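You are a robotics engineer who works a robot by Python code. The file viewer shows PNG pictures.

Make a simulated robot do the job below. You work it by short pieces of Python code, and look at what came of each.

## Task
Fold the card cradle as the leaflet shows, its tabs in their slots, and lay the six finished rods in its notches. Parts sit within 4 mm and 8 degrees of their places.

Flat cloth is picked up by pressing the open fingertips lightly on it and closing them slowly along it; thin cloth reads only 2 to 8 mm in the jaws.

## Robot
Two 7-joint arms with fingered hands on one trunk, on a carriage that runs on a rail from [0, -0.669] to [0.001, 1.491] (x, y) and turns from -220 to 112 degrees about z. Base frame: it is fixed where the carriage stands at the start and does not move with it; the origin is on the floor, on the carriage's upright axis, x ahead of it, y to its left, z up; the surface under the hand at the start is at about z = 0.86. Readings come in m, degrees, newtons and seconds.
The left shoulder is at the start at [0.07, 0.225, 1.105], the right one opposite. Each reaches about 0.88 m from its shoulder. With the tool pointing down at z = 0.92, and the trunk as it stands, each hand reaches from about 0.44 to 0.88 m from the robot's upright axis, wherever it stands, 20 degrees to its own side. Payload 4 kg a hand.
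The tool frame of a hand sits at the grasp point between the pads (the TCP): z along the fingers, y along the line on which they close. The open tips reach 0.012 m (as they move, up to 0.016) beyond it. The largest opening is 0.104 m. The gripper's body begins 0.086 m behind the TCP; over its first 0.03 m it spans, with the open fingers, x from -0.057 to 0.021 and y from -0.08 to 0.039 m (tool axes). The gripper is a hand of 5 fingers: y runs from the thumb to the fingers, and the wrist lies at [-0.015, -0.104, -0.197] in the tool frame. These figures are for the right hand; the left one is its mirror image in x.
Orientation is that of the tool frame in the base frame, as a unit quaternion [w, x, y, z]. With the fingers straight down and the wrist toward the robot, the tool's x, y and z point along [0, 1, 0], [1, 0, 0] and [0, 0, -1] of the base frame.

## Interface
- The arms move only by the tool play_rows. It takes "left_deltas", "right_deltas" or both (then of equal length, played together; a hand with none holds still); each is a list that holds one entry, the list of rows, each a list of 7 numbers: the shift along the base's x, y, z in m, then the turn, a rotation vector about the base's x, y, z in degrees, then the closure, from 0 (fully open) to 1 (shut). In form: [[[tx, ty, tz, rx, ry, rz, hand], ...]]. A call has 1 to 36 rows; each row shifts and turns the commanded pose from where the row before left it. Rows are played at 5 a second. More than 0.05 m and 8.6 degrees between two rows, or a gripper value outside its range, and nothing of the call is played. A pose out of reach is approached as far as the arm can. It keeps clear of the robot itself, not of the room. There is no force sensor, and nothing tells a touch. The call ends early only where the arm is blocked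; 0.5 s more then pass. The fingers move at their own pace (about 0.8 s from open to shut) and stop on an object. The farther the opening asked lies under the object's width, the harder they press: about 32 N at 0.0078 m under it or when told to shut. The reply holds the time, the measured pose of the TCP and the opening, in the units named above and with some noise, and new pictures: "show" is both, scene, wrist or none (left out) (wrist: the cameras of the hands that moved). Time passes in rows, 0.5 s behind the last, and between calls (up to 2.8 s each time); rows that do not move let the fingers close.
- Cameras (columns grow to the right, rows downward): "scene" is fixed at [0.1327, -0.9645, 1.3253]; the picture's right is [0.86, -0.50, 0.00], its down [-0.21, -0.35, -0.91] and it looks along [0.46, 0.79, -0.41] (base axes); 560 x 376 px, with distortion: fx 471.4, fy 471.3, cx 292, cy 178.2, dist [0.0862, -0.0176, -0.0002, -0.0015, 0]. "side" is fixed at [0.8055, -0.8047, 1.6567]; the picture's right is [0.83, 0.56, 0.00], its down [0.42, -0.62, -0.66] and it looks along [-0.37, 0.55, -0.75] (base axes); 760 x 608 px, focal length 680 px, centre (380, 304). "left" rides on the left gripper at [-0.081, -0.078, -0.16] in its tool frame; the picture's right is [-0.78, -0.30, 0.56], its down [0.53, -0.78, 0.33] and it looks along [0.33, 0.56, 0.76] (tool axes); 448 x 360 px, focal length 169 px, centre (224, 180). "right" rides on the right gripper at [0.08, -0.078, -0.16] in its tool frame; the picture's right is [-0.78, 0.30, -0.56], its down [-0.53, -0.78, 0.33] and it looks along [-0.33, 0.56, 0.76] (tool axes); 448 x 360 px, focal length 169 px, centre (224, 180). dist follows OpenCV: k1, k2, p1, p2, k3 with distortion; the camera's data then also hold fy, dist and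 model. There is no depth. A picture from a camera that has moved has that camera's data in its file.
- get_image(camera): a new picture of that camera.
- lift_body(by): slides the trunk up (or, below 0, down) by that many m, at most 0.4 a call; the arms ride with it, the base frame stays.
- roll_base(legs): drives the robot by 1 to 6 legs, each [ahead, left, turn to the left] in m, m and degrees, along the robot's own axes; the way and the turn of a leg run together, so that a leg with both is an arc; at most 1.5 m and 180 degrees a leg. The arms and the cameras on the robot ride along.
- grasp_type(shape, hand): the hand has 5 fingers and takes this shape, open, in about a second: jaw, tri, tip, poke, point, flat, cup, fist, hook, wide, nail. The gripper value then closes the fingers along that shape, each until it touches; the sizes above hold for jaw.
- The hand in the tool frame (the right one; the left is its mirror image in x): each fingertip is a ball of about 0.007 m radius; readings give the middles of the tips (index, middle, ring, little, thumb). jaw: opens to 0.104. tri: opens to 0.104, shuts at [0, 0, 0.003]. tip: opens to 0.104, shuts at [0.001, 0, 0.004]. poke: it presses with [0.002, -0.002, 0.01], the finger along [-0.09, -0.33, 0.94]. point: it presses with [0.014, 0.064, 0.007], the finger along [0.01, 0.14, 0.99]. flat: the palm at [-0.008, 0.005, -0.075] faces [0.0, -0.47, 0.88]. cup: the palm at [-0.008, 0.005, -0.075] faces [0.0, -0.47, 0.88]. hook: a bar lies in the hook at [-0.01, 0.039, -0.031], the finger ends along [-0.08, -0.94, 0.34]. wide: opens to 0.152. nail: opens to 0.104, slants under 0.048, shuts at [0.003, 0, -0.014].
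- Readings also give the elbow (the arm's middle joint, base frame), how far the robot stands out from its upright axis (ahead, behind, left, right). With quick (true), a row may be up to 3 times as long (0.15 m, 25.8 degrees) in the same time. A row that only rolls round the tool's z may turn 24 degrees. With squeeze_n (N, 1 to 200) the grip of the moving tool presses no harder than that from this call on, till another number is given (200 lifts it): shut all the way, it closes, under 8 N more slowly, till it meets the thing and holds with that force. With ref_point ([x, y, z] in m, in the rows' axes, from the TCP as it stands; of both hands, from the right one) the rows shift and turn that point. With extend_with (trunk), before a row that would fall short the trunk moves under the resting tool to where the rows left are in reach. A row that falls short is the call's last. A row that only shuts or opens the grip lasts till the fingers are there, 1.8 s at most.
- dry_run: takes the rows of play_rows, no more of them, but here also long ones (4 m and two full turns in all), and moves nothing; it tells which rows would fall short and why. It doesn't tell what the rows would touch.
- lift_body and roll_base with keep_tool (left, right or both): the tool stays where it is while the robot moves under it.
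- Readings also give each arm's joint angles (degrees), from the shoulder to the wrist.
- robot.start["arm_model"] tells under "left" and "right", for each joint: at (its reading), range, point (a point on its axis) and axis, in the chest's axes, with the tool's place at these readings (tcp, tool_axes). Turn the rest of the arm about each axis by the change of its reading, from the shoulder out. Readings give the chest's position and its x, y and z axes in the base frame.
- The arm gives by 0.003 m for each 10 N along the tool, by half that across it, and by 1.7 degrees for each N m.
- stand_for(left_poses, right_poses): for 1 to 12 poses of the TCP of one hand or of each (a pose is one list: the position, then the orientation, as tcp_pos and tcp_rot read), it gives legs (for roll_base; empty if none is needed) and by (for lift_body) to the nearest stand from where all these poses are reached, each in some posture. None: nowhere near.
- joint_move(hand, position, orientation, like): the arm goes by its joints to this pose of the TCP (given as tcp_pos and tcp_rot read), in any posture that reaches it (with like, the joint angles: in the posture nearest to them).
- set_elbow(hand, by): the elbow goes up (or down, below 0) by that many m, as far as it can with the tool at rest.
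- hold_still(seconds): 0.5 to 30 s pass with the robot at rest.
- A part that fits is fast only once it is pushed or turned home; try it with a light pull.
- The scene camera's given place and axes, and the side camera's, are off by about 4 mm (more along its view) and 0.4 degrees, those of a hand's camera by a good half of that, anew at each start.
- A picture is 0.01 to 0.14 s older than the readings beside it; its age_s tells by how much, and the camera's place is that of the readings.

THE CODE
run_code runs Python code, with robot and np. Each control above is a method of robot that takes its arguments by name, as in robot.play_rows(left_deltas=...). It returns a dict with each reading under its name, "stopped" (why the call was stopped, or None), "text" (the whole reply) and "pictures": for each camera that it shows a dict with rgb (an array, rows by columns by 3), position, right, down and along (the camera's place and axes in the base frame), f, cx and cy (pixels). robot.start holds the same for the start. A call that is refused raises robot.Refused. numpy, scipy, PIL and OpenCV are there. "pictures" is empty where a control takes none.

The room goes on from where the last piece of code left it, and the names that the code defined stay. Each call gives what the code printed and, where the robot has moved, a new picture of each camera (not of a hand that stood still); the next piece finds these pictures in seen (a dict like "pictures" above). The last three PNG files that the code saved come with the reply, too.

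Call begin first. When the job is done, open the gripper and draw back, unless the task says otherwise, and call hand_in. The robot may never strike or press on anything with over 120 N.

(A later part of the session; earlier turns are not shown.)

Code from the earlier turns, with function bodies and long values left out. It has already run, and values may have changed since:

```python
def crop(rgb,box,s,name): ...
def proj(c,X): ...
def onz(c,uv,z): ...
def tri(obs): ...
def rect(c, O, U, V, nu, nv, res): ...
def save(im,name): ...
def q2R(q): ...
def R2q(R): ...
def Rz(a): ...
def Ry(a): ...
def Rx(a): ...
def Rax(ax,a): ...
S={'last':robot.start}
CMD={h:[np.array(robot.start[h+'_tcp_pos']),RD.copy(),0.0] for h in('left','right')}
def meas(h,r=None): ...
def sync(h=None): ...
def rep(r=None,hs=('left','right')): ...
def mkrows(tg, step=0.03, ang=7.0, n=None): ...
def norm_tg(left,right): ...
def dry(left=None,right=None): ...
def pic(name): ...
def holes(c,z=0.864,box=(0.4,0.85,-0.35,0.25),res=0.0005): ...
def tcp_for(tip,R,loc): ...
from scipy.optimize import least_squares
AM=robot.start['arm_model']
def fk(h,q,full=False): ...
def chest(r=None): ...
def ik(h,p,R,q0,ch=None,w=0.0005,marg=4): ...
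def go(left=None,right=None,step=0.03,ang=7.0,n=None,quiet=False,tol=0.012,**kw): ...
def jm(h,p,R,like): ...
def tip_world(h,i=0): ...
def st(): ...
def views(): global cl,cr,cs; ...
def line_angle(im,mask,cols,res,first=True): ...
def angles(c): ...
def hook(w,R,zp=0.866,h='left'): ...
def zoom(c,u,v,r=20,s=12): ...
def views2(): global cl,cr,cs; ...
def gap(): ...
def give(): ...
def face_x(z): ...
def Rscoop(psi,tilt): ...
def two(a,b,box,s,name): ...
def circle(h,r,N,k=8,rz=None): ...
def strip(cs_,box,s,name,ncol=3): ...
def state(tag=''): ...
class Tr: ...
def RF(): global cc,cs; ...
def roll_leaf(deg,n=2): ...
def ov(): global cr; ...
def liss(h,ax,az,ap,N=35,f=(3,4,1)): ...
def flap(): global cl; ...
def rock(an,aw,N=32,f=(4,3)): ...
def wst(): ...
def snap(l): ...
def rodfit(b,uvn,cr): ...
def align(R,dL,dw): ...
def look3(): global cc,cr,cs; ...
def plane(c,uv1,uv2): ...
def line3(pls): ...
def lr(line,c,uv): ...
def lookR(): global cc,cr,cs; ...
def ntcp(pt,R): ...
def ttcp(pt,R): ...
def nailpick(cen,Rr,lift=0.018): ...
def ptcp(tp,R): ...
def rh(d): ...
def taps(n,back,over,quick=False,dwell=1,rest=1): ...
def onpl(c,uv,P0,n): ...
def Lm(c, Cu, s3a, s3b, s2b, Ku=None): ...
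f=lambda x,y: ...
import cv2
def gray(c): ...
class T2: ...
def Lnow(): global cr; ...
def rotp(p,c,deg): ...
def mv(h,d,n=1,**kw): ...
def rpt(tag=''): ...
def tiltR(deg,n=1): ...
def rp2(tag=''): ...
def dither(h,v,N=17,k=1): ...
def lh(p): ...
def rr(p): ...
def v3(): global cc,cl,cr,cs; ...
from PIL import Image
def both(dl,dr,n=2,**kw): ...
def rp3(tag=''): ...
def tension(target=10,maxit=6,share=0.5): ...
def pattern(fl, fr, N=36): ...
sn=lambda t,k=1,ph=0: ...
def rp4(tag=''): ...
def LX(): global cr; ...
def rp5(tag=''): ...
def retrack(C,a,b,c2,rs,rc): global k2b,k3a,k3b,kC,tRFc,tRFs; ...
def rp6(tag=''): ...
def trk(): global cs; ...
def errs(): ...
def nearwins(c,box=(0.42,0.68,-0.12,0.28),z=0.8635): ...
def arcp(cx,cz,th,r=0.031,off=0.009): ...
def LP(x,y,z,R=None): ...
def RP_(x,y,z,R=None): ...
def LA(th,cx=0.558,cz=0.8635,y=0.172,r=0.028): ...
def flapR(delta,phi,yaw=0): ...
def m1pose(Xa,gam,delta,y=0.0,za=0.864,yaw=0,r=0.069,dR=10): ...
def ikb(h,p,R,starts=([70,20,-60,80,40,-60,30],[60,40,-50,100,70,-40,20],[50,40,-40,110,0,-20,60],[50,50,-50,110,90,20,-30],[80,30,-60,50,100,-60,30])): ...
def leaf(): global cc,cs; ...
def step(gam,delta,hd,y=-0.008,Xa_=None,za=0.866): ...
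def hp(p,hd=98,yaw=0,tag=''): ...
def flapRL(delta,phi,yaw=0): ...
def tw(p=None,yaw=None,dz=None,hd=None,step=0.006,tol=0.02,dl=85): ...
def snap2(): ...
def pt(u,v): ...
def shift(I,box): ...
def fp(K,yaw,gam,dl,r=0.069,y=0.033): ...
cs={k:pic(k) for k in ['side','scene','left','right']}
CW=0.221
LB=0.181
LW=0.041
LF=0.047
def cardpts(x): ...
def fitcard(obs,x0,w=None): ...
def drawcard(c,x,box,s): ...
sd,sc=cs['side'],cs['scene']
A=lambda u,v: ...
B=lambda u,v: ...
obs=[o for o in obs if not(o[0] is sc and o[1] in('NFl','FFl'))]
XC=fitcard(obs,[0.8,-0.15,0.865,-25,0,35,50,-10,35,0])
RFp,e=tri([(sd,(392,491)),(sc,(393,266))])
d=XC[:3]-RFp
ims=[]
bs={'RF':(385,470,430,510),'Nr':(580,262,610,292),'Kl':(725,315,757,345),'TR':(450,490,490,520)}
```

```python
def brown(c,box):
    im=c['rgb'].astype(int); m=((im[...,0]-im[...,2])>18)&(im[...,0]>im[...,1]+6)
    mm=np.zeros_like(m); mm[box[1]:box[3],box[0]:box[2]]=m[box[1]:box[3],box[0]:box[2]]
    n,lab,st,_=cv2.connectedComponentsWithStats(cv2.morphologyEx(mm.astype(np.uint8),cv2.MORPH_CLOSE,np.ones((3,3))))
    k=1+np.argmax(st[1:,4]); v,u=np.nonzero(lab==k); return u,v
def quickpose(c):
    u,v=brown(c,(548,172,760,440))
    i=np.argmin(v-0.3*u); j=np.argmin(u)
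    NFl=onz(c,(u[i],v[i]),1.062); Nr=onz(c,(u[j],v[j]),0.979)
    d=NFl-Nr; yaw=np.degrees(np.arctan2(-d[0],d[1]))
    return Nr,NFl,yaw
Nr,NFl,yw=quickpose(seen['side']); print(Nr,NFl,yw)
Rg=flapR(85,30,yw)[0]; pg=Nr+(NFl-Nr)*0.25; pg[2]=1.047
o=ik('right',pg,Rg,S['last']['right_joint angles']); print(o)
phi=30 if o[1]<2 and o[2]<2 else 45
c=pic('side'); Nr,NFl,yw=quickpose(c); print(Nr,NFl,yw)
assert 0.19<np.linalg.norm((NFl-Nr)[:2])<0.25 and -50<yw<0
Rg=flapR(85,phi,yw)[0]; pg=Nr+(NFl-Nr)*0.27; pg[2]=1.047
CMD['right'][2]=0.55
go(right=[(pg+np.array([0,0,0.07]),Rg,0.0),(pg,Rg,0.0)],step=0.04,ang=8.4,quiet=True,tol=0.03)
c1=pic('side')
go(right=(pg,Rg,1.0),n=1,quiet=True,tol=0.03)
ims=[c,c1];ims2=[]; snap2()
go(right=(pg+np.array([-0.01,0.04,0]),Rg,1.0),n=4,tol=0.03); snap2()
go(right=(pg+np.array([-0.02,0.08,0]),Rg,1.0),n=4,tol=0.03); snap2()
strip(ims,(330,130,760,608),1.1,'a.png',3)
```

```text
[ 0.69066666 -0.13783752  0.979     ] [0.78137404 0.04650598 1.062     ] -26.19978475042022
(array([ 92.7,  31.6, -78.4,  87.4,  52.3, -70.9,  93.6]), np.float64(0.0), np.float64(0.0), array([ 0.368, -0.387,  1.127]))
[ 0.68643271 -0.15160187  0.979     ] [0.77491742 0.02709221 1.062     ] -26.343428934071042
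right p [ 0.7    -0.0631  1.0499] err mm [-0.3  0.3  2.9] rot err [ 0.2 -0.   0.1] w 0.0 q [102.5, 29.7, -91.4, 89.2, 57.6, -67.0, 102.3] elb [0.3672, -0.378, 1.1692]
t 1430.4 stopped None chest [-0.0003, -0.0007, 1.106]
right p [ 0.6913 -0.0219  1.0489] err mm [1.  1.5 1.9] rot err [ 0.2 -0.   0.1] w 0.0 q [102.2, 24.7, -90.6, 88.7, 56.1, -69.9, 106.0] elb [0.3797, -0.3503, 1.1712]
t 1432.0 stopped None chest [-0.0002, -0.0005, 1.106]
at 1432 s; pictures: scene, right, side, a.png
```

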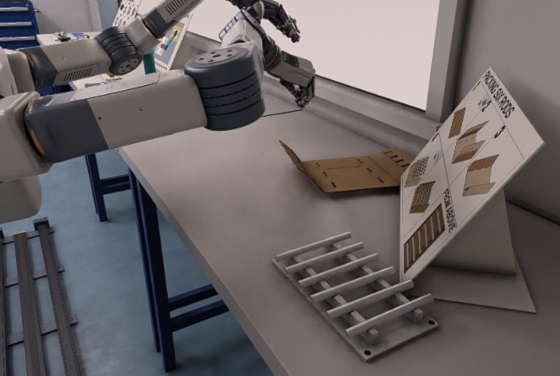

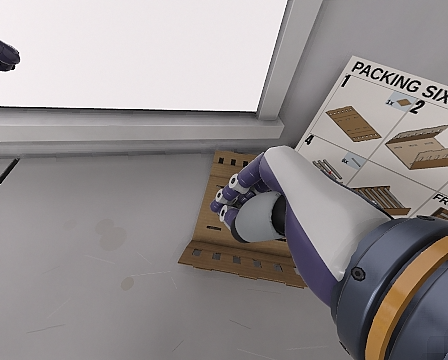

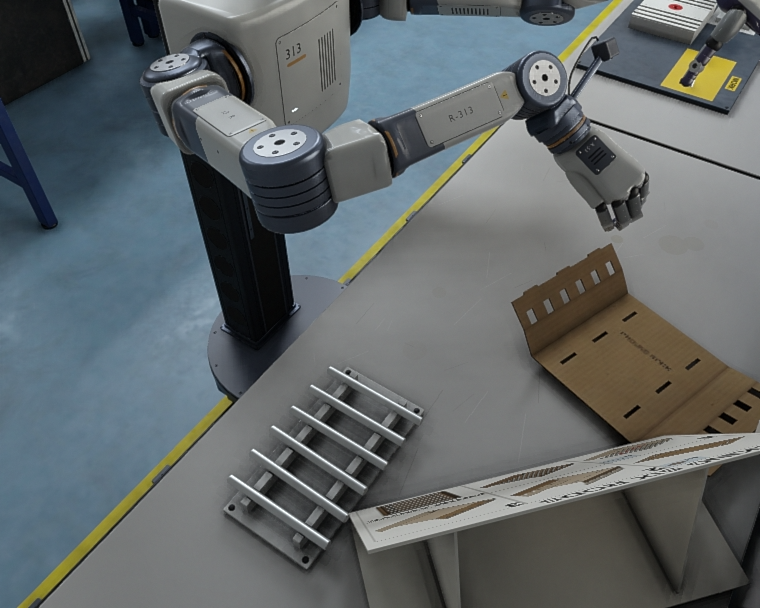

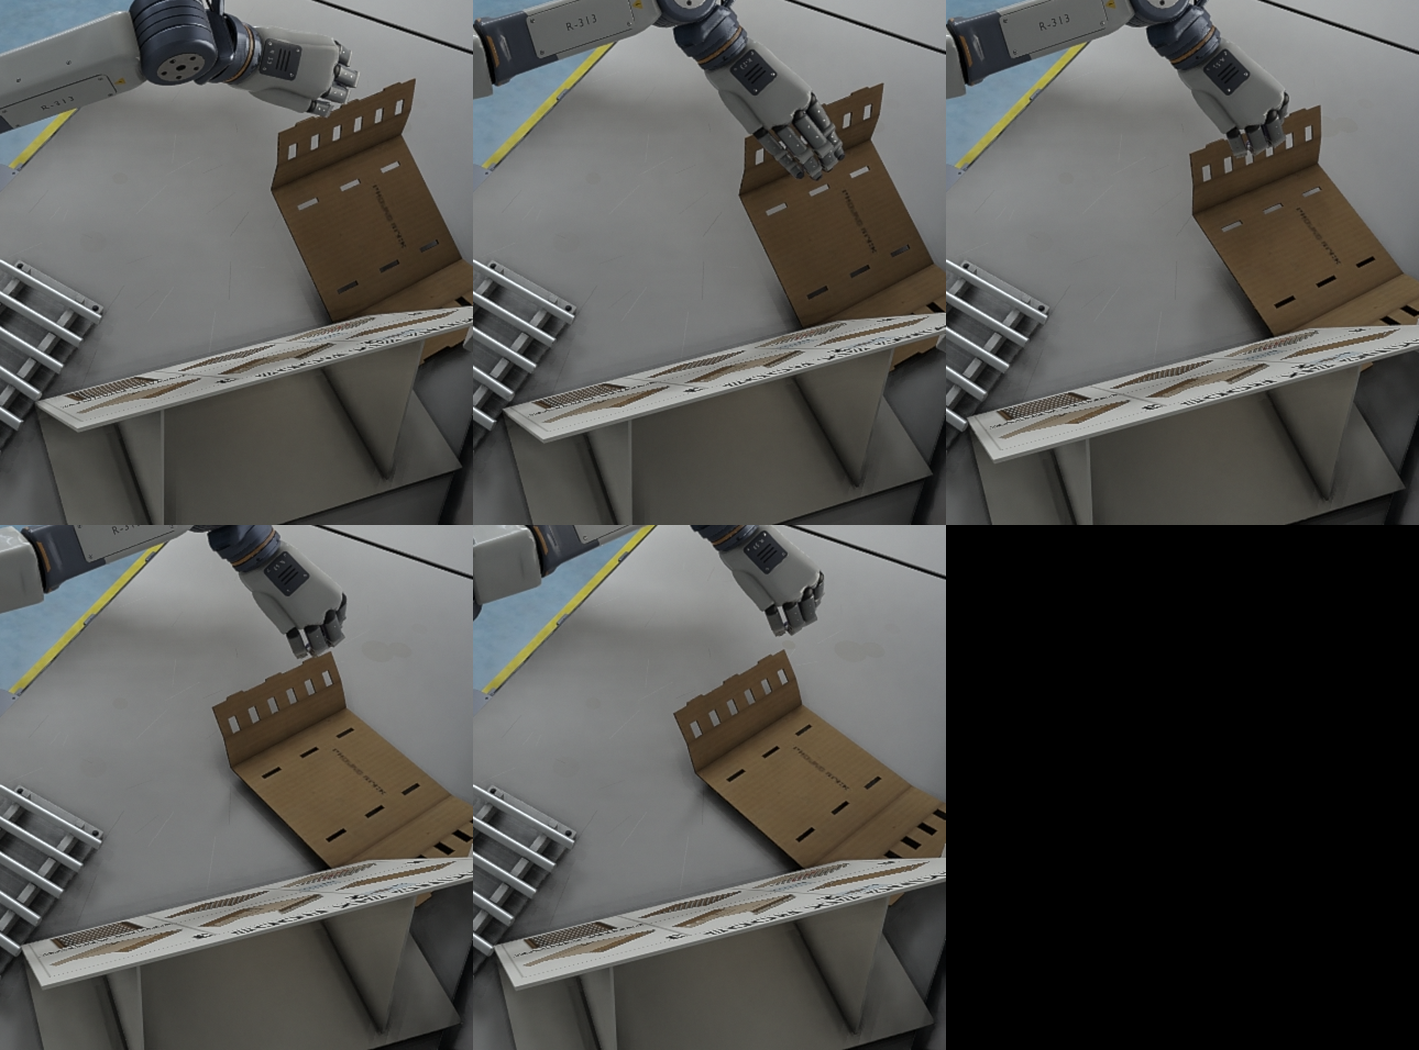

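```python
prev=seen['side']
cs={k:pic(k) for k in ['side','scene','right']}
g0=cv2.cvtColor(prev['rgb'],cv2.COLOR_RGB2GRAY); g1=cv2.cvtColor(cs['side']['rgb'],cv2.COLOR_RGB2GRAY)
crop(np.dstack([g0,g1,g1]),(200,200,760,608),2.2,'a.png')
crop(cs['scene']['rgb'],(250,50,560,376),3,'b.png')
crop(cs['side']['rgb'],(460,220,760,520),3.5,'c.png')
```

```text
at 1435 s; pictures: a.png, b.png, c.png
```

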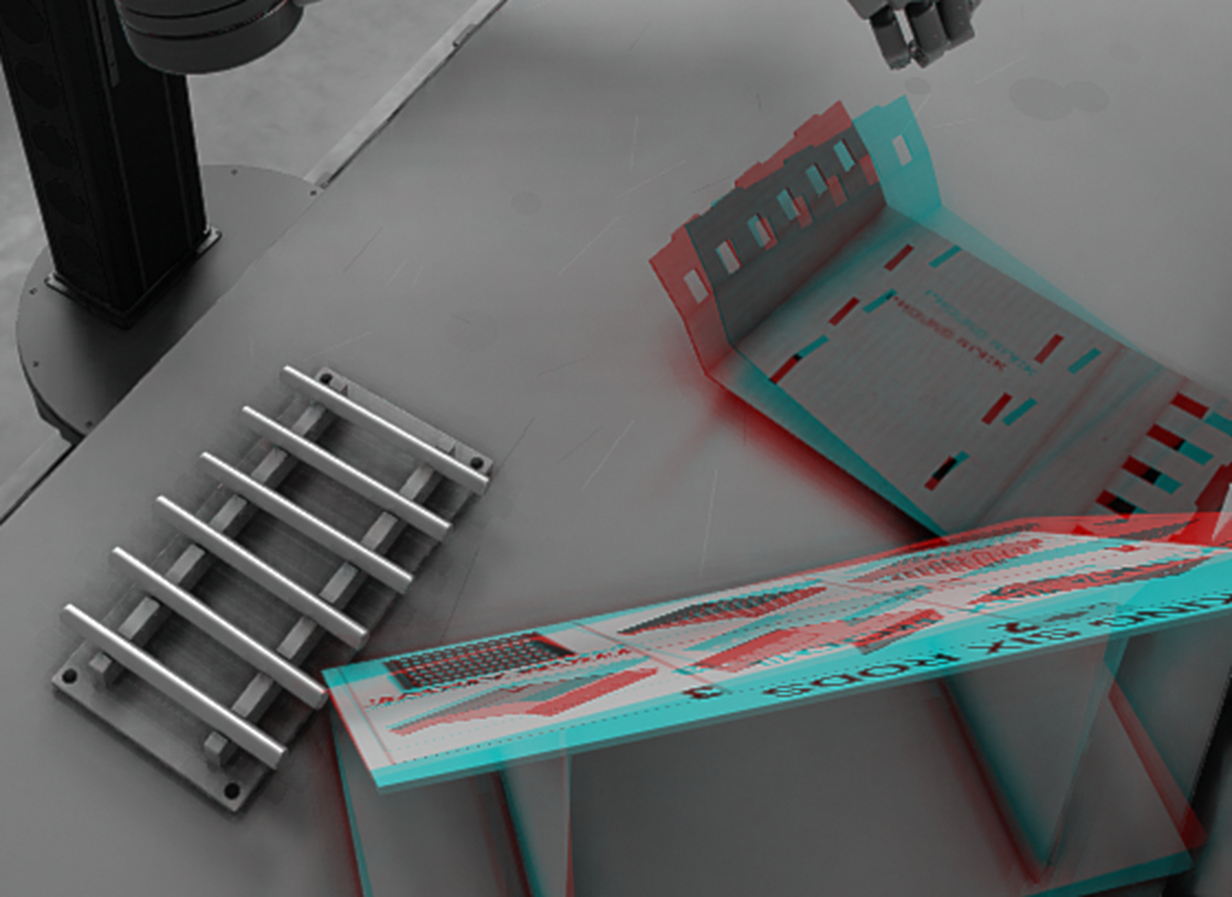

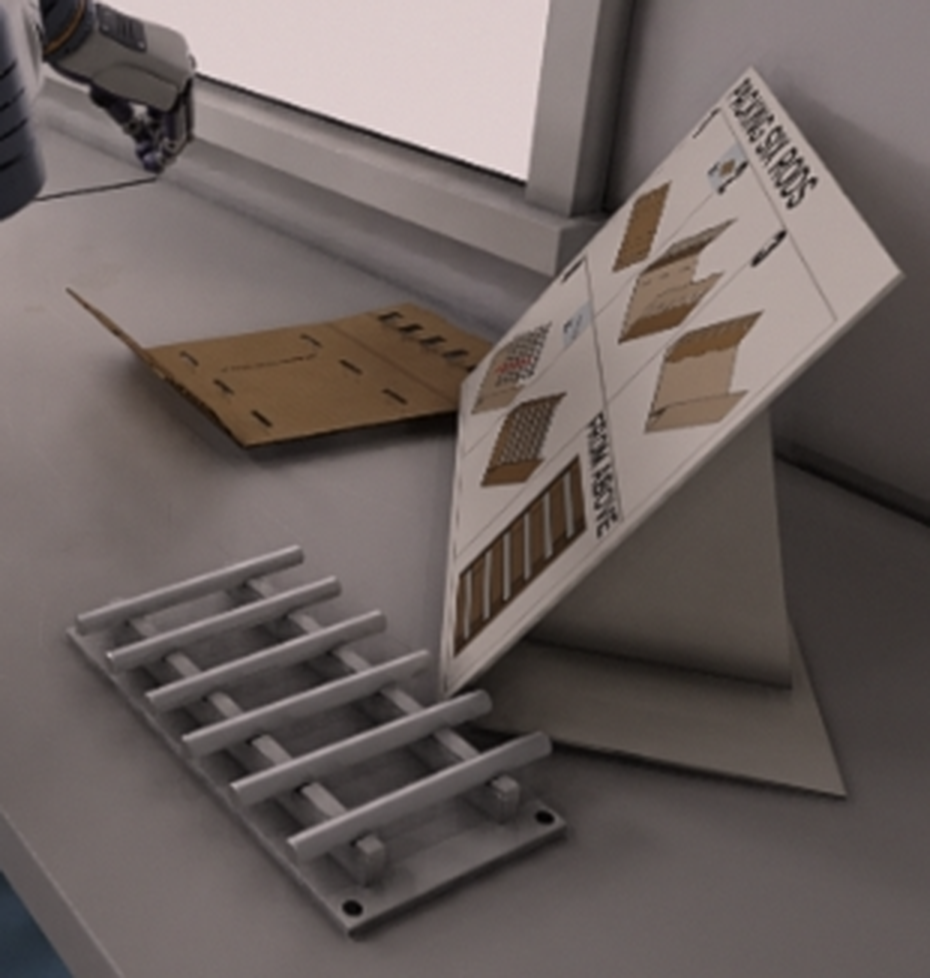

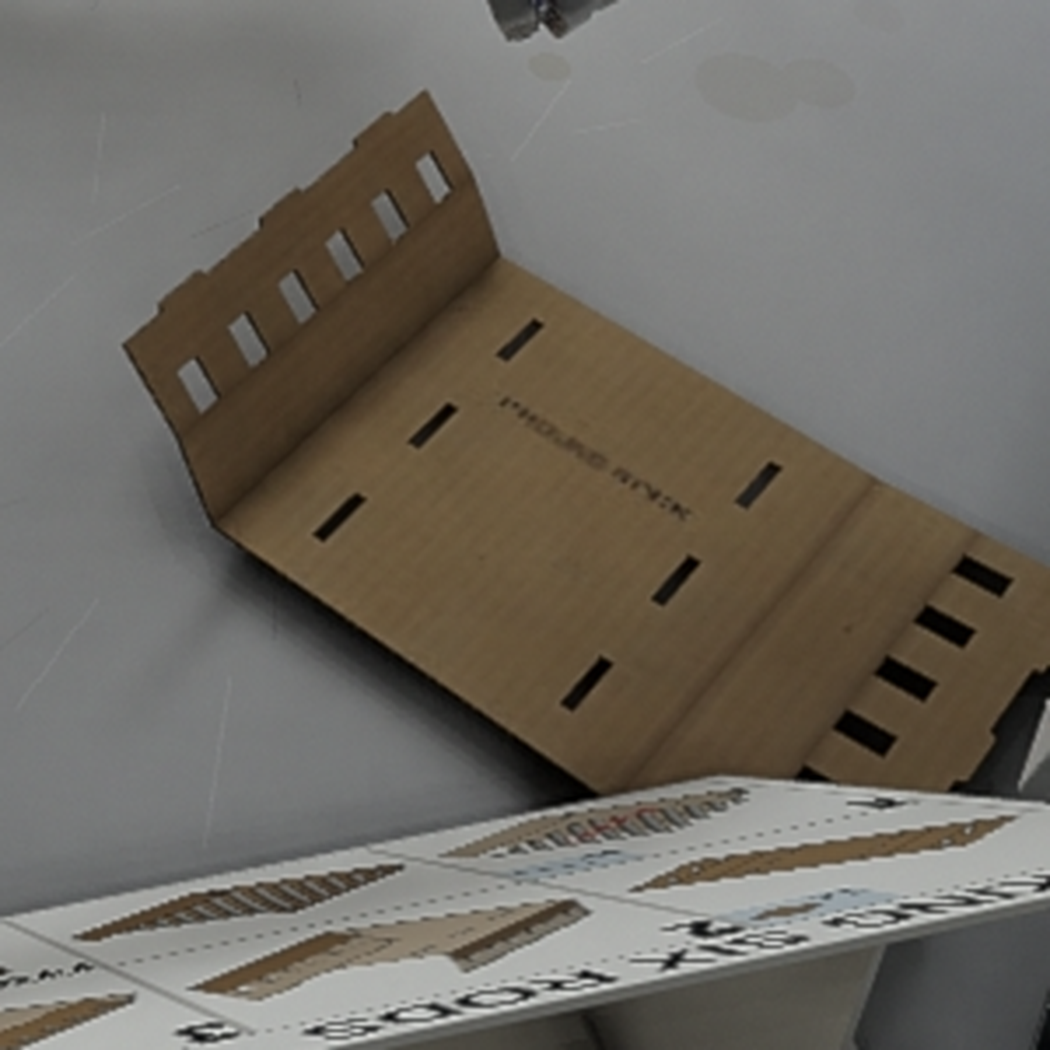

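```python
sd,sc=cs['side'],cs['scene']
A=lambda u,v:(460+u/3.5-.5,220+v/3.5-.5); B=lambda u,v:(250+u/3-.5,50+v/3-.5)
obs=[(sd,'NFr',A(122,346)),(sd,'NFl',A(427,90)),(sd,'NWr',A(178,440)),(sd,'NWl',A(477,183)),(sd,'Nr',A(216,525)),(sd,'Nl',A(500,255)),(sd,'Kl',A(877,483)),(sd,'FWl',A(978,533)),(sc,'NFl',B(67,289)),(sc,'Nr',B(246,446)),(sc,'Kl',B(327,321)),(sc,'FFl',B(410,304))]
XC=fitcard(obs,[0.8,-0.23,0.87,-8,0,0,50,-10,0,0])
q=cardpts(XC)
for k,v in q.items(): print(k,np.round(v,3))
RFp,e=tri([(sd,(200+322/2.2,200+667/2.2)),(sc,B(443,693))]); print('RF',RFp,e)
Lp,e=tri([(sd,A(722,776)),(sc,B(461,385))]); print('L',Lp,e)
d=Lp-RFp; print(np.linalg.norm(d),np.degrees(np.arctan2(-d[0],d[1])))
yw=XC[3]
for h,f,s in(('right',25,0.2),('left',-30,0.8)):
    R,a,n,v=flapR(45,f,yw); pg=q['NFr']+(q['NFl']-q['NFr'])*s+0.02*a
    print(h,np.round(pg,3),ik(h,pg,R,S['last'][h+'_joint angles']),ik(h,pg-0.08*a,R,S['last'][h+'_joint angles']))
print(CMD['left'][0],CMD['right'][0])
```

```text
x [ 0.834  -0.2573  0.8748] [-10.2  -3.4  -0.   54.2 -13.6   5.9  -4.7] res [ 0.1 -0.8 -0.8 -0.   0.9  0.8 -0.5 -0.8 -0.5  1.1  0.4  1.5  0.6  0.1
 -0.2 -0.1 -0.8 -1.2 -1.5 -0.6 -0.5  0.3  0.9  0. ]
Kr [ 0.834 -0.257  0.875]
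Kl [ 0.873 -0.04   0.862]
Nr [ 0.656 -0.225  0.875]
Nl [ 0.695 -0.008  0.862]
NWr [ 0.633 -0.219  0.908]
NWl [ 0.671 -0.002  0.895]
NFr [ 0.598 -0.211  0.938]
NFl [0.637 0.006 0.925]
FWr [ 0.874 -0.264  0.879]
FWl [ 0.913 -0.047  0.866]
FFr [ 0.92  -0.272  0.88 ]
FFl [ 0.959 -0.055  0.867]
RF [ 0.57115604 -0.52843338  0.88614459] [array([-0.1,  0.5]), array([-0.3, -0.3])]
L [ 0.86307672 -0.22256399  0.87376621] [array([0. , 0.6]), array([-0.3, -0.2])]
0.422997633453036 -43.66331515726162
right [ 0.619 -0.17   0.922] (array([  78.5,   57.3, -102.3,  119.7,  -21.6,  -55.7,  123.2]), np.float64(0.0), np.float64(0.0), array([ 0.264, -0.501,  1.062])) (array([  84.3,   62. , -101.1,  134. ,  -12.6,  -63.2,  115.8]), np.float64(0.0), np.float64(0.0), array([ 0.245, -0.517,  1.085]))
left [ 0.643 -0.04   0.914] (array([ 29.2,  12.3, -33.8, 101.3,  15.9, -32. ,  32.1]), np.float64(0.0), np.float64(0.0), array([0.248, 0.285, 0.822])) (array([ 30.8,  18.3, -36.4, 117. ,  11.5, -44.1,  43.6]), np.float64(0.0), np.float64(0.0), array([0.251, 0.32 , 0.834]))
[0.73781747 0.15684631 1.15176379] [ 0.69032358 -0.02335447  1.047     ]
at 1435 s; pictures: none, as the robot has not moved
```

```python
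def quickpose2(c,zr=0.936,zl=0.925):
    u,v=brown(c,(440,225,760,470))
    i=np.argmin(v-0.3*u); j=np.argmin(u+0.1*v)
    NFl=onz(c,(u[i],v[i]),zl); NFr=onz(c,(u[j],v[j]),zr)
    d=NFl-NFr; return NFr,NFl,np.degrees(np.arctan2(-d[0],d[1]))
print(quickpose2(sd))
c=pic('side'); NFr,NFl,yw=quickpose2(c); print(NFr,NFl,yw)
ims=[c];ims2=[]
if 0.20<np.linalg.norm((NFl-NFr)[:2])<0.245 and -30<yw<30:
    Rg,a,n,v=flapR(50,35,yw); a0=flapR(41,35,yw)[1]
    pg=NFr+(NFl-NFr)*0.25+0.022*a0
    go(right=(pg-0.075*a+np.array([0,0,0.01]),Rg,0.2),step=0.045,ang=8.4,quiet=True,tol=0.03)
    c=pic('side'); ims.append(c); N2=quickpose2(c)[0]; dlt=N2-NFr; print('drift',dlt)
    if np.linalg.norm(dlt)<0.06: pg=pg+dlt
    go(right=(pg,Rg,0.3),n=3,quiet=True,tol=0.03); ims.append(pic('side'))
    go(right=(pg,Rg,1.0),n=1,tol=0.03); snap2()
    if S['last']['right_gripper_width']>0.0008:
        go(right=(pg+np.array([0.008,0.03,0]),Rg,1.0),n=3,tol=0.03); snap2()
        go(right=(pg+np.array([0.012,0.06,0]),Rg,1.0),n=3,tol=0.03); snap2()
strip(ims,(330,180,760,608),1.1,'a.png',3)
```

```text
(array([ 0.59918594, -0.20866891,  0.936     ]), array([0.63766722, 0.0047602 , 0.925     ]), np.float64(-10.22062508144791))
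[ 0.60029308 -0.24017722  0.936     ] [ 0.6164648 -0.0228743  0.925    ] -4.256116067177605
drift [ 7.34609794e-04 -9.98990967e-03  1.11022302e-16]
right p [ 0.6227 -0.196   0.9208] err mm [1.1 1.1 2. ] rot err [ 0.1 -0.2  0.6] w 0.0012 q [65.8, 65.9, -85.8, 112.6, -28.7, -24.9, 132.8] elb [0.2167, -0.5259, 1.0468]
t 1444.7 stopped None chest [-0.0007, -0.0003, 1.1094]
right p [ 0.6301 -0.1672  0.9217] err mm [ 0.5 -0.1  2.9] rot err [ 0.  -0.2  0.2] w 0.0 q [67.2, 61.2, -87.0, 112.0, -24.5, -28.7, 128.6] elb [0.2388, -0.5142, 1.0389]
t 1445.9 stopped None chest [-0.0007, -0.0007, 1.1094]
right p [ 0.6349 -0.1378  0.9206] err mm [ 1.3 -0.7  1.8] rot err [ 0.  -0.2  0.2] w 0.0 q [69.7, 57.0, -89.7, 111.9, -22.3, -32.9, 127.0] elb [0.2585, -0.4991, 1.0382]
t 1447.2 stopped None chest [0.0002, -0.001, 1.1083]
at 1447 s; pictures: scene, right, side, a.png
```

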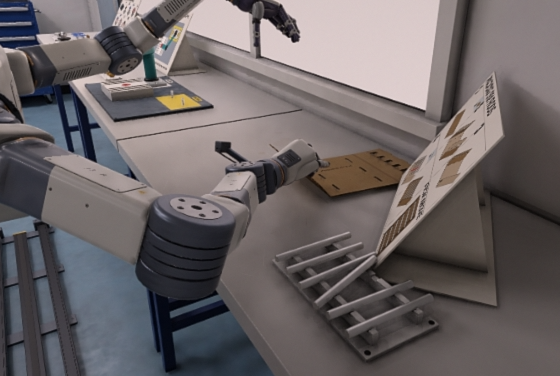

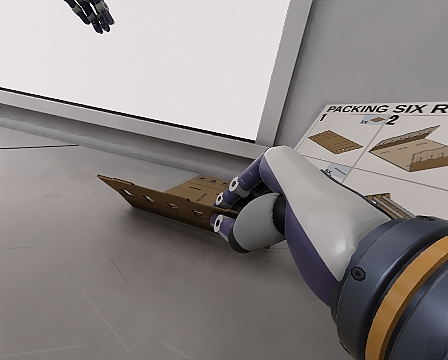

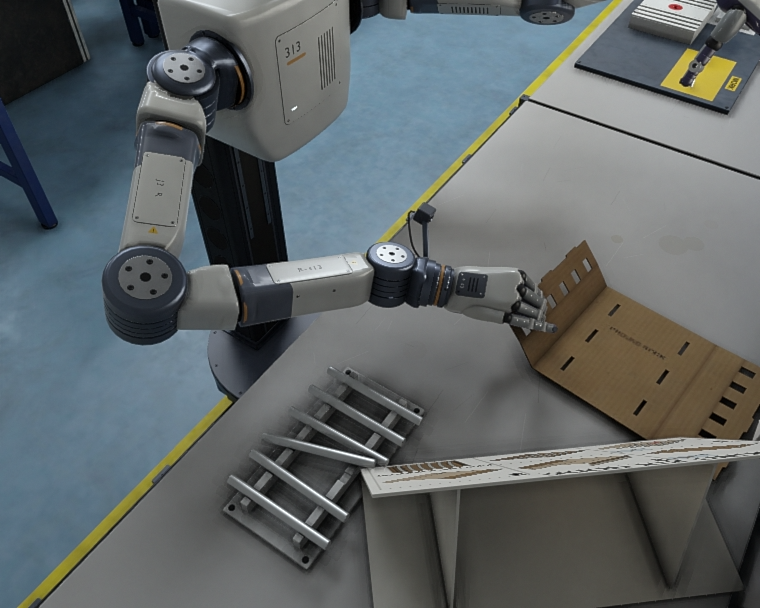

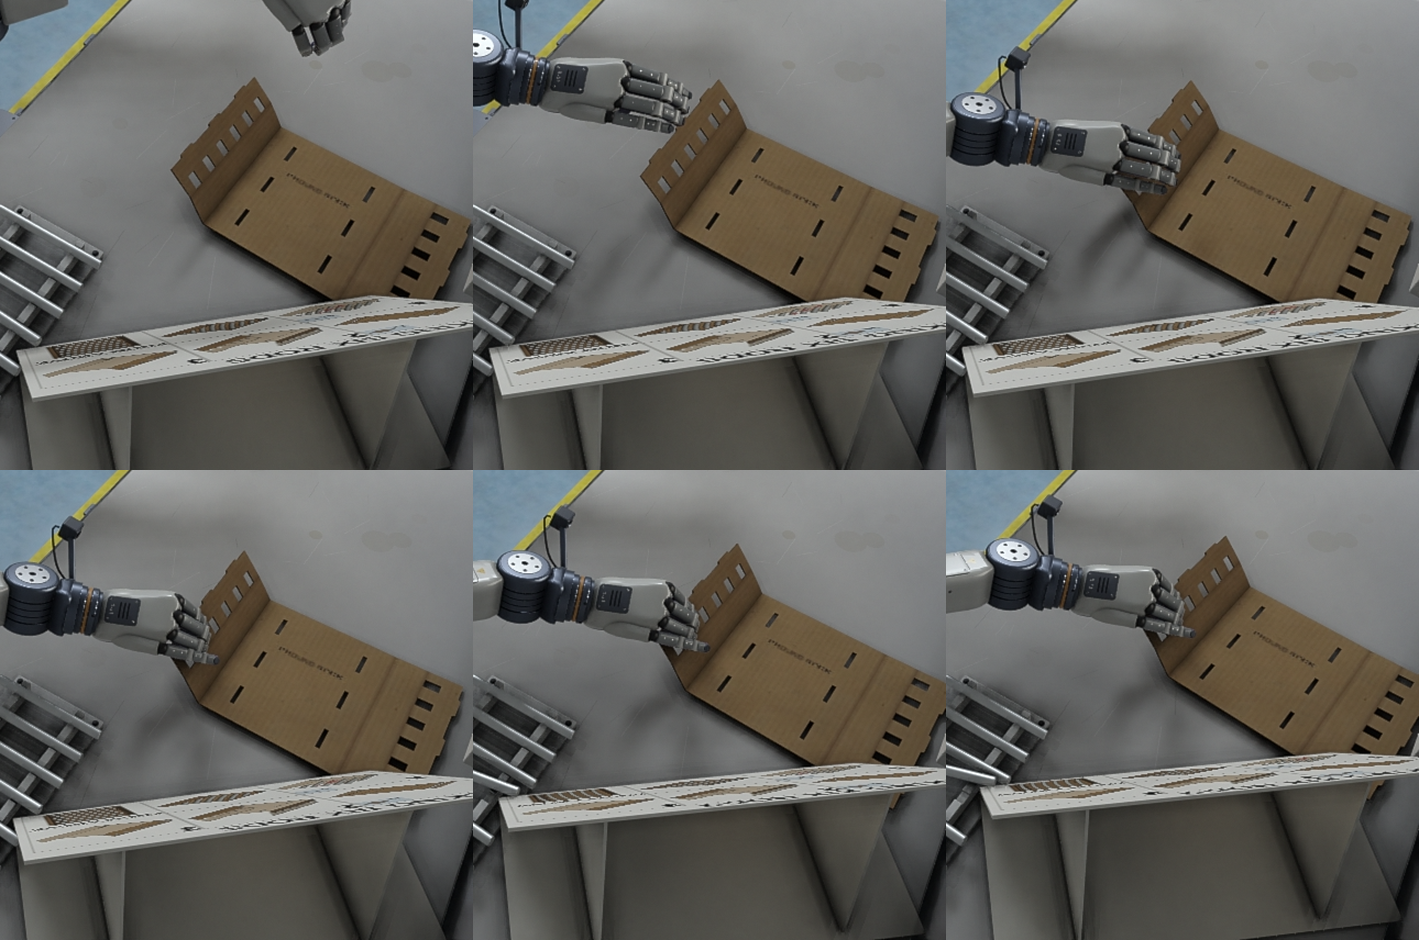

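```python
prev=seen['side']
cs={k:pic(k) for k in ['side','scene','left']}
g0=cv2.cvtColor(prev['rgb'],cv2.COLOR_RGB2GRAY); g1=cv2.cvtColor(cs['side']['rgb'],cv2.COLOR_RGB2GRAY)
crop(np.dstack([g0,g1,g1]),(200,200,760,608),2.2,'a.png')
crop(cs['scene']['rgb'],(250,50,560,376),3,'b.png')
crop(cs['side']['rgb'],(460,220,760,520),3.5,'c.png')
print(S['last']['right_fingertips'])
```

```text
[[0.0063, -0.0019, 0.0031], [-0.0112, -0.0042, 0.0022], [-0.0272, 0.0021, -0.0003], [-0.0425, 0.0395, -0.011], [0.0009, -0.0125, 0.0018]]
at 1450 s; pictures: a.png, b.png, c.png
```

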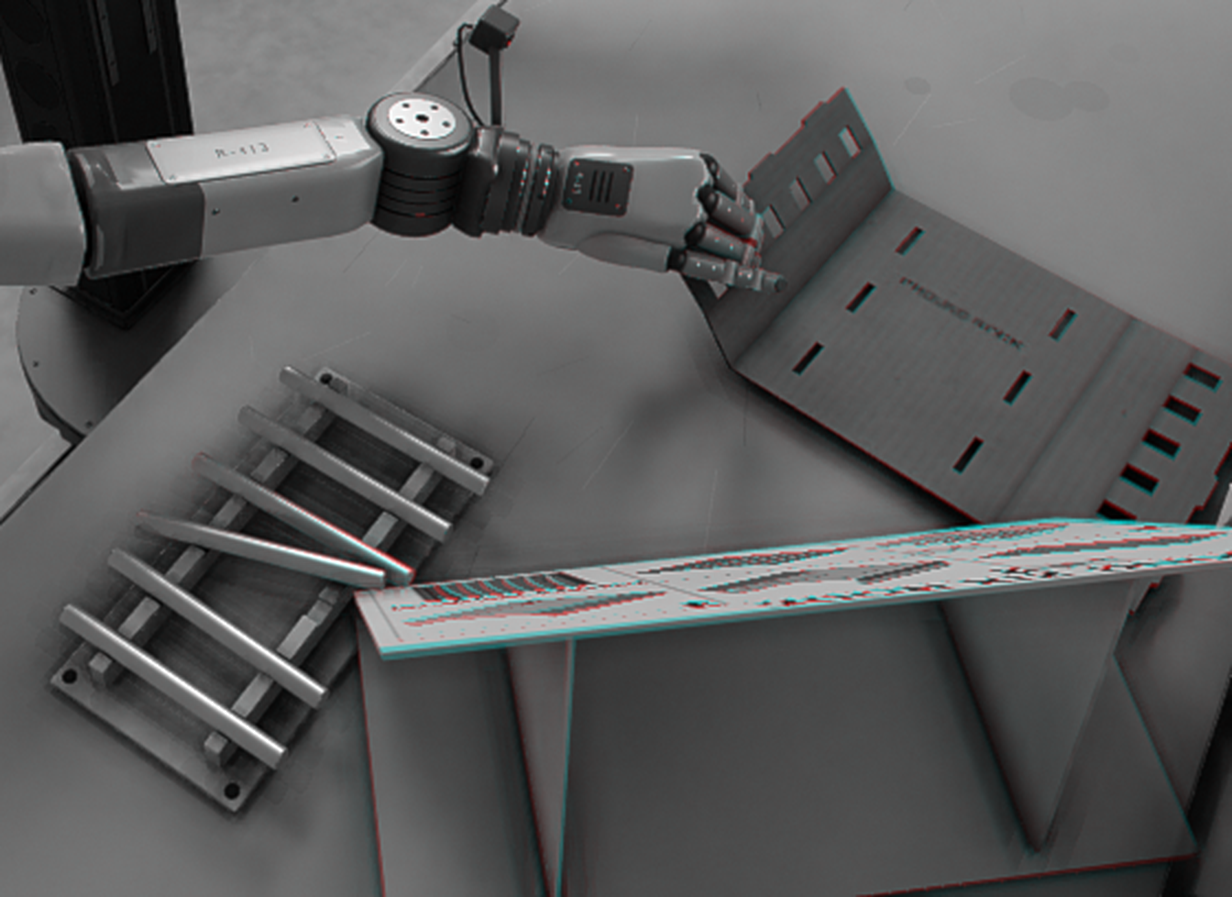

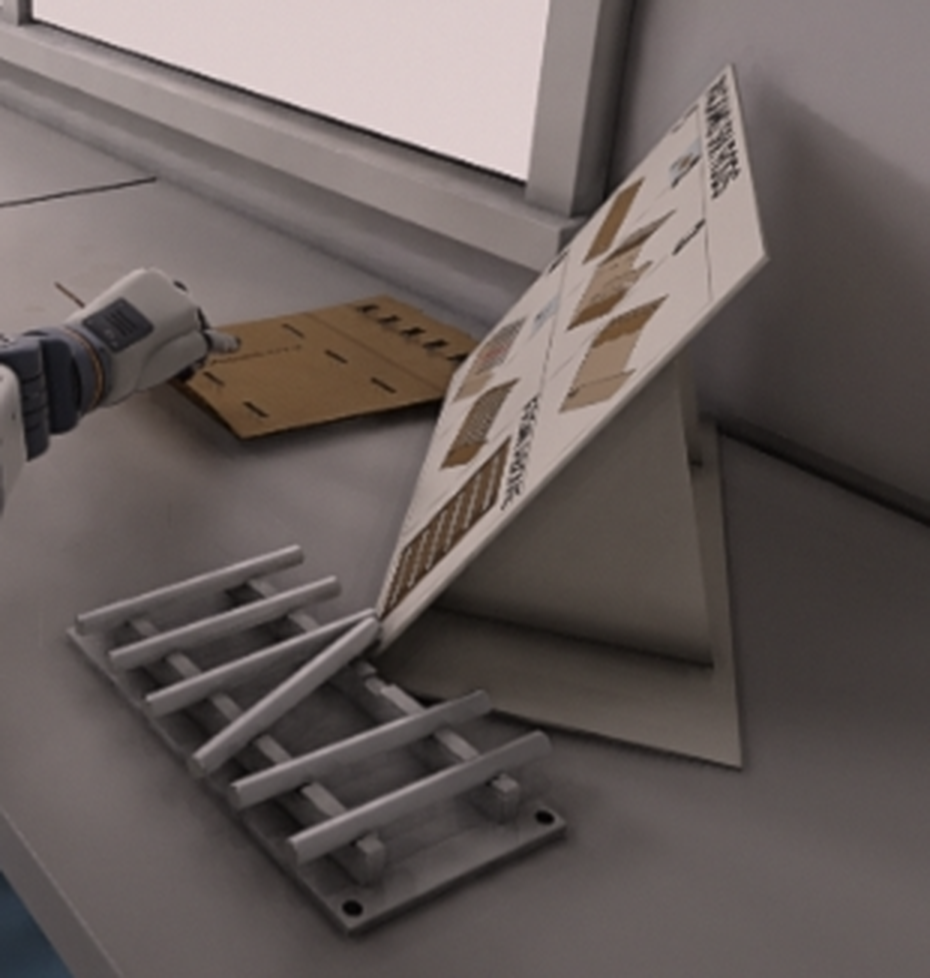

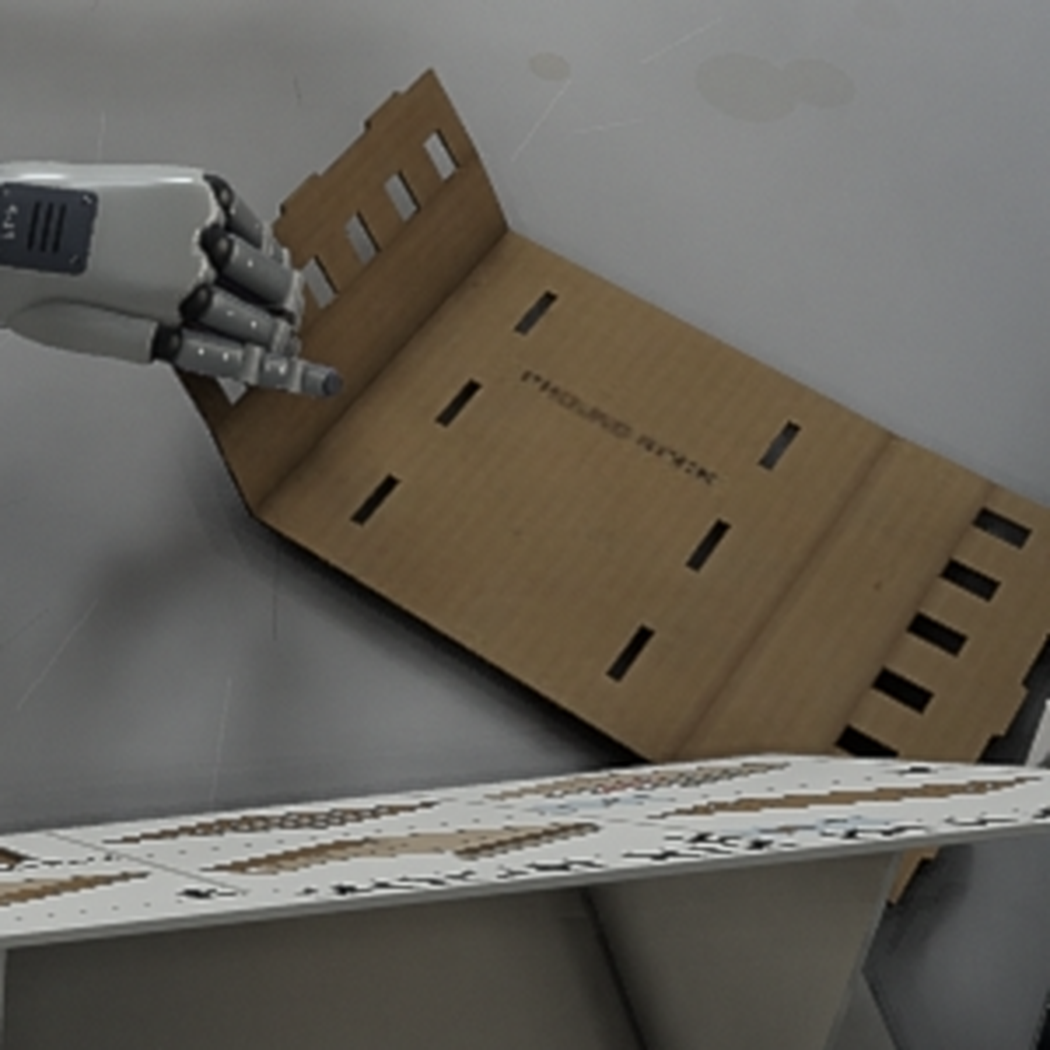

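```python
sd,sc=cs['side'],cs['scene']
A=lambda u,v:(460+u/3.5-.5,220+v/3.5-.5); B=lambda u,v:(250+u/3-.5,50+v/3-.5); C=lambda u,v:(200+u/2.2-.5,200+v/2.2-.5)
obs=[(sd,'NFl',A(431,68)),(sd,'NWr',A(213,430)),(sd,'NWl',A(478,160)),(sd,'Nr',A(254,515)),(sd,'Nl',A(509,230)),(sd,'Kl',A(895,437)),(sd,'FWl',A(996,485)),(sd,'FFr',A(893,905)),(sc,'NFl',B(55,283)),(sc,'Nr',B(240,438)),(sc,'Kl',B(311,313)),(sc,'FFl',B(388,297))]
XC=fitcard(obs,[0.8,-0.23,0.87,-8,0,0,50,-10,0,0])
q=cardpts(XC)
for k,v in q.items(): print(k,np.round(v,3))
def leafpts(x):
    Rm=Rz(x[3])@Rx(x[4])@Ry(x[5]); L=np.array(x[:3])
    q={'L':(0,0,0),'RF':(0,-0.423,0),'TL':(0.15,0,0.26),'TR':(0.15,-0.423,0.26),'BL':(0.19,0,-0.002),'BR':(0.19,-0.423,-0.002)}
    return {k:L+Rm@np.array(v) for k,v in q.items()}
def fitleaf(obs,x0):
    f=lambda x:np.concatenate([proj(c,leafpts(x)[k])-np.array(uv) for c,k,uv in obs])
    s=least_squares(f,np.array(x0,float)); print('leaf',np.round(s.x[:3],4),np.round(s.x[3:],1),np.round(s.fun,1)); return s.x
XL=fitleaf([(sd,'L',A(765,755)),(sd,'RF',C(355,592)),(sd,'TR',C(381,652)),(sd,'BL',C(1196,852)),(sc,'TL',B(728,65)),(sc,'TR',B(765,258)),(sc,'BR',B(743,768)),(sc,'BL',B(718,424))],[0.86,-0.2,0.87,-50,0,0])
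for k,v in leafpts(XL).items(): print(k,np.round(v,3))
print('L in card',np.round(Rz(-XC[3])@(XL[:3]-XC[:3]),4),'K in leaf',np.round(Rz(-XL[3])@(XC[:3]-XL[:3]),4))
print(AM['right']['range'],AM['left']['range'])
```

```text
x [ 0.8441 -0.2309  0.8736] [-7.2 -3.1 -0.6 51.4 -6.4  4.7 -6.2] res [ 0.1  0.3 -0.3  0.2  0.2 -0.7 -0.8 -0.2  0.5  1.5  0.2  0.4 -0.4 -0.4
  0.6  0.9 -0.8 -0.6 -0.7 -0.6 -1.9 -0.2  0.3 -0.4]
Kr [ 0.844 -0.231  0.874]
Kl [ 0.872 -0.012  0.861]
Nr [ 0.665 -0.208  0.872]
Nl [0.692 0.011 0.86 ]
NWr [ 0.639 -0.203  0.903]
NWl [0.667 0.016 0.891]
NFr [ 0.606 -0.197  0.936]
NFl [0.634 0.022 0.924]
FWr [ 0.885 -0.236  0.877]
FWl [ 0.912 -0.017  0.865]
FFr [ 0.931 -0.242  0.877]
FFl [ 0.959 -0.023  0.864]
leaf [ 0.8754 -0.2026  0.8691] [-49.4  -0.4   2. ] [ 0.7  1.9 -1.7  1.8 -0.1  1.   0.6 -0.8  0.9 -0.  -0.8 -1.9 -2.5 -0.1
 -2.  -0.8]
L [ 0.875 -0.203  0.869]
RF [ 0.554 -0.478  0.872]
TL [ 0.98  -0.322  1.124]
TR [ 0.659 -0.598  1.127]
BL [ 0.999 -0.347  0.861]
BR [ 0.678 -0.622  0.863]
L in card [ 0.0275  0.032  -0.0044] K in leaf [ 0.0011 -0.0421  0.0044]
[[-66.0, 170.0], [-23.0, 147.0], [-147.0, 147.0], [2.0, 144.0], [-164.0, 164.0], [-115.0, 115.0], [-172.0, 172.0]] [[-66.0, 170.0], [-23.0, 147.0], [-147.0, 147.0], [2.0, 144.0], [-164.0, 164.0], [-115.0, 115.0], [-172.0, 172.0]]
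at 1450 s; pictures: none, as the robot has not moved
```

```python
sync('left')
def cframe(XC):
    Rm=Rz(XC[3])@Rx(XC[4]); d=np.radians(XC[5]+XC[6]+XC[7])
    return Rm@np.array([np.cos(d),0,-np.sin(d)]),Rm@np.array([np.sin(d),0,np.cos(d)]),Rm[:,1]
a,n,v=cframe(XC); q=cardpts(XC)
pgL=q['NFl']+0.011*a-0.04*v; RgL=flapRL(52,18,XC[3])[0]
print(pgL)
ps=pgL-0.07*RgL[:,2]+np.array([0,0,0.02])
dry(left=[(np.array([0.62,0.10,1.08]),RgL,0.4),(ps,RgL,0.4)])
go(left=(np.array([0.62,0.10,1.08]),RgL,0.4),step=0.04,ang=8)
```

```text
[ 0.63642813 -0.01937218  0.91872833]
every row is in reach
left fingertips at the last pose, as now bent (base frame): [[0.641, -0.003, 1.023], [0.65, 0.012, 1.022], [0.653, 0.029, 1.021], [0.646, 0.05, 1.03], [0.553, 0.014, 0.954]]
left p [0.6205 0.101  1.0792] err mm [ 0.5  1.  -0.8] rot err [-0.2  0.   0.1] w 0.0658 q [63.7, 44.3, -48.1, 118.9, 31.5, -59.7, 60.0] elb [0.3036, 0.4516, 1.0095]
t 1454.9 stopped None chest [-0.0005, -0.0002, 1.1097]
at 1455 s; pictures: scene, left, side
```

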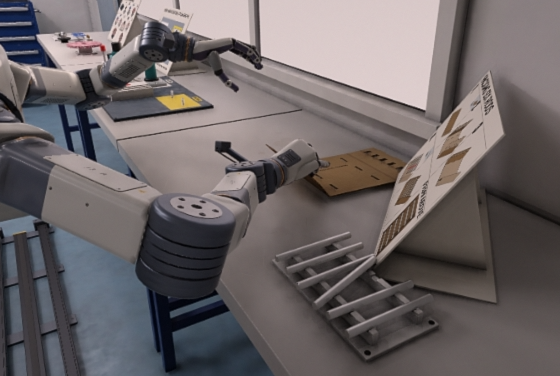

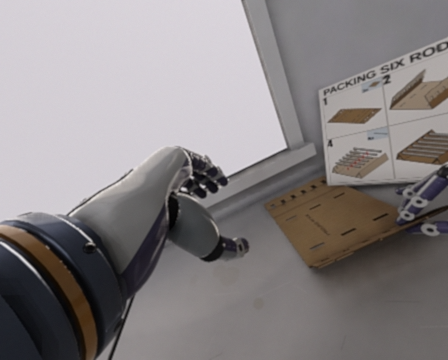

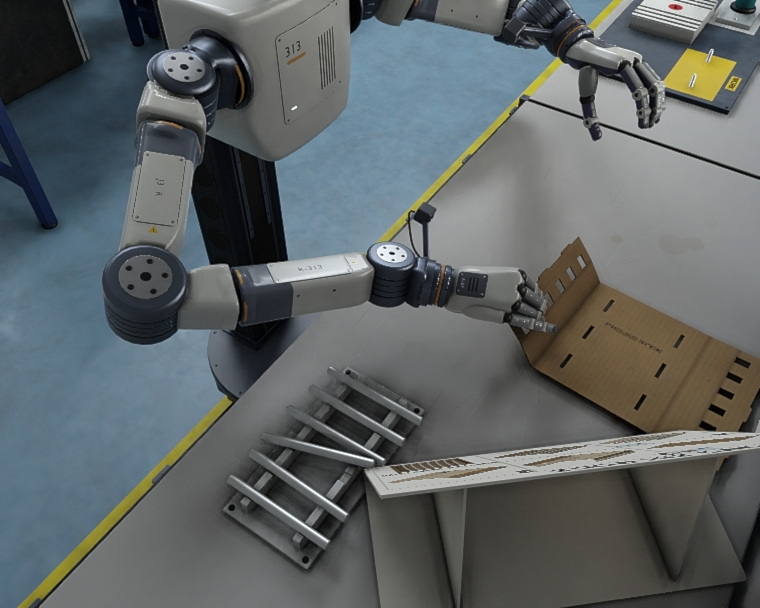

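```python
r=robot.set_elbow(hand='left',by=0.08); S['last']=r; print(r['left_elbow'])
def topcorner(c,z=0.924):
    u,v=brown(c,(535,215,760,470)); i=np.argmin(v-0.3*u); return onz(c,(u[i],v[i]),z)
c=pic('side'); NFl=topcorner(c); pr=meas('right')[0]
yw=XC[3]+np.degrees((q['NFl'][0]-NFl[0])/0.16); print(NFl,yw)
X2=XC.copy(); X2[3]=yw; a,n,v=cframe(X2)
pgL=NFl+0.011*a-0.04*v; RgL=flapRL(52,18,yw)[0]
go(left=(pgL-0.06*RgL[:,2]+np.array([0,0,0.01]),RgL,0.4),step=0.04,ang=8)
ims=[c];ims2=[]; snap2()
if S['last']['left_elbow'][2]>0.95:
    N2=topcorner(ims[-1]); print('drift',N2-NFl)
    if np.linalg.norm(N2-NFl)<0.012: pgL=pgL+N2-NFl
    go(left=(pgL,RgL,0.4),n=3,quiet=True); snap2()
    go(left=(pgL,RgL,1.0),n=1); snap2()
    print(S['last']['left_fingertips'])
strip(ims,(430,150,760,500),1.8,'a.png',2)
```

```text
[0.2953, 0.4759, 1.085]
[0.62544032 0.02242487 0.924     ] -4.265027560494897
left p [0.5979 0.0034 0.9751] err mm [1.3 0.7 1.6] rot err [ 0.   0.  -0.2] w 0.0637 q [69.2, 35.1, -76.1, 119.7, 5.2, -65.9, 87.4] elb [0.3454, 0.4054, 1.0057]
t 1460.6 stopped None chest [-0.0002, -0.0005, 1.1039]
drift [-0.00130704 -0.00087803  0.        ]
left p [ 0.628  -0.0182  0.9192] err mm [-1.   1.1  0.7] rot err [ 0.2 -0.  -0.5] w 0.0015 q [64.7, 30.4, -79.2, 109.4, -2.8, -59.3, 90.5] elb [0.3469, 0.3779, 0.9793]
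t 1465.2 stopped None chest [-0.0003, 0.0006, 1.1051]
[[-0.0055, 0.0078, 0.0031], [0.0098, 0.0072, 0.003], [0.0275, 0.007, -0.0003], [0.0429, 0.0047, -0.0126], [-0.0005, -0.0035, 0.0024]]
at 1465 s; pictures: scene, left, side, a.png
```

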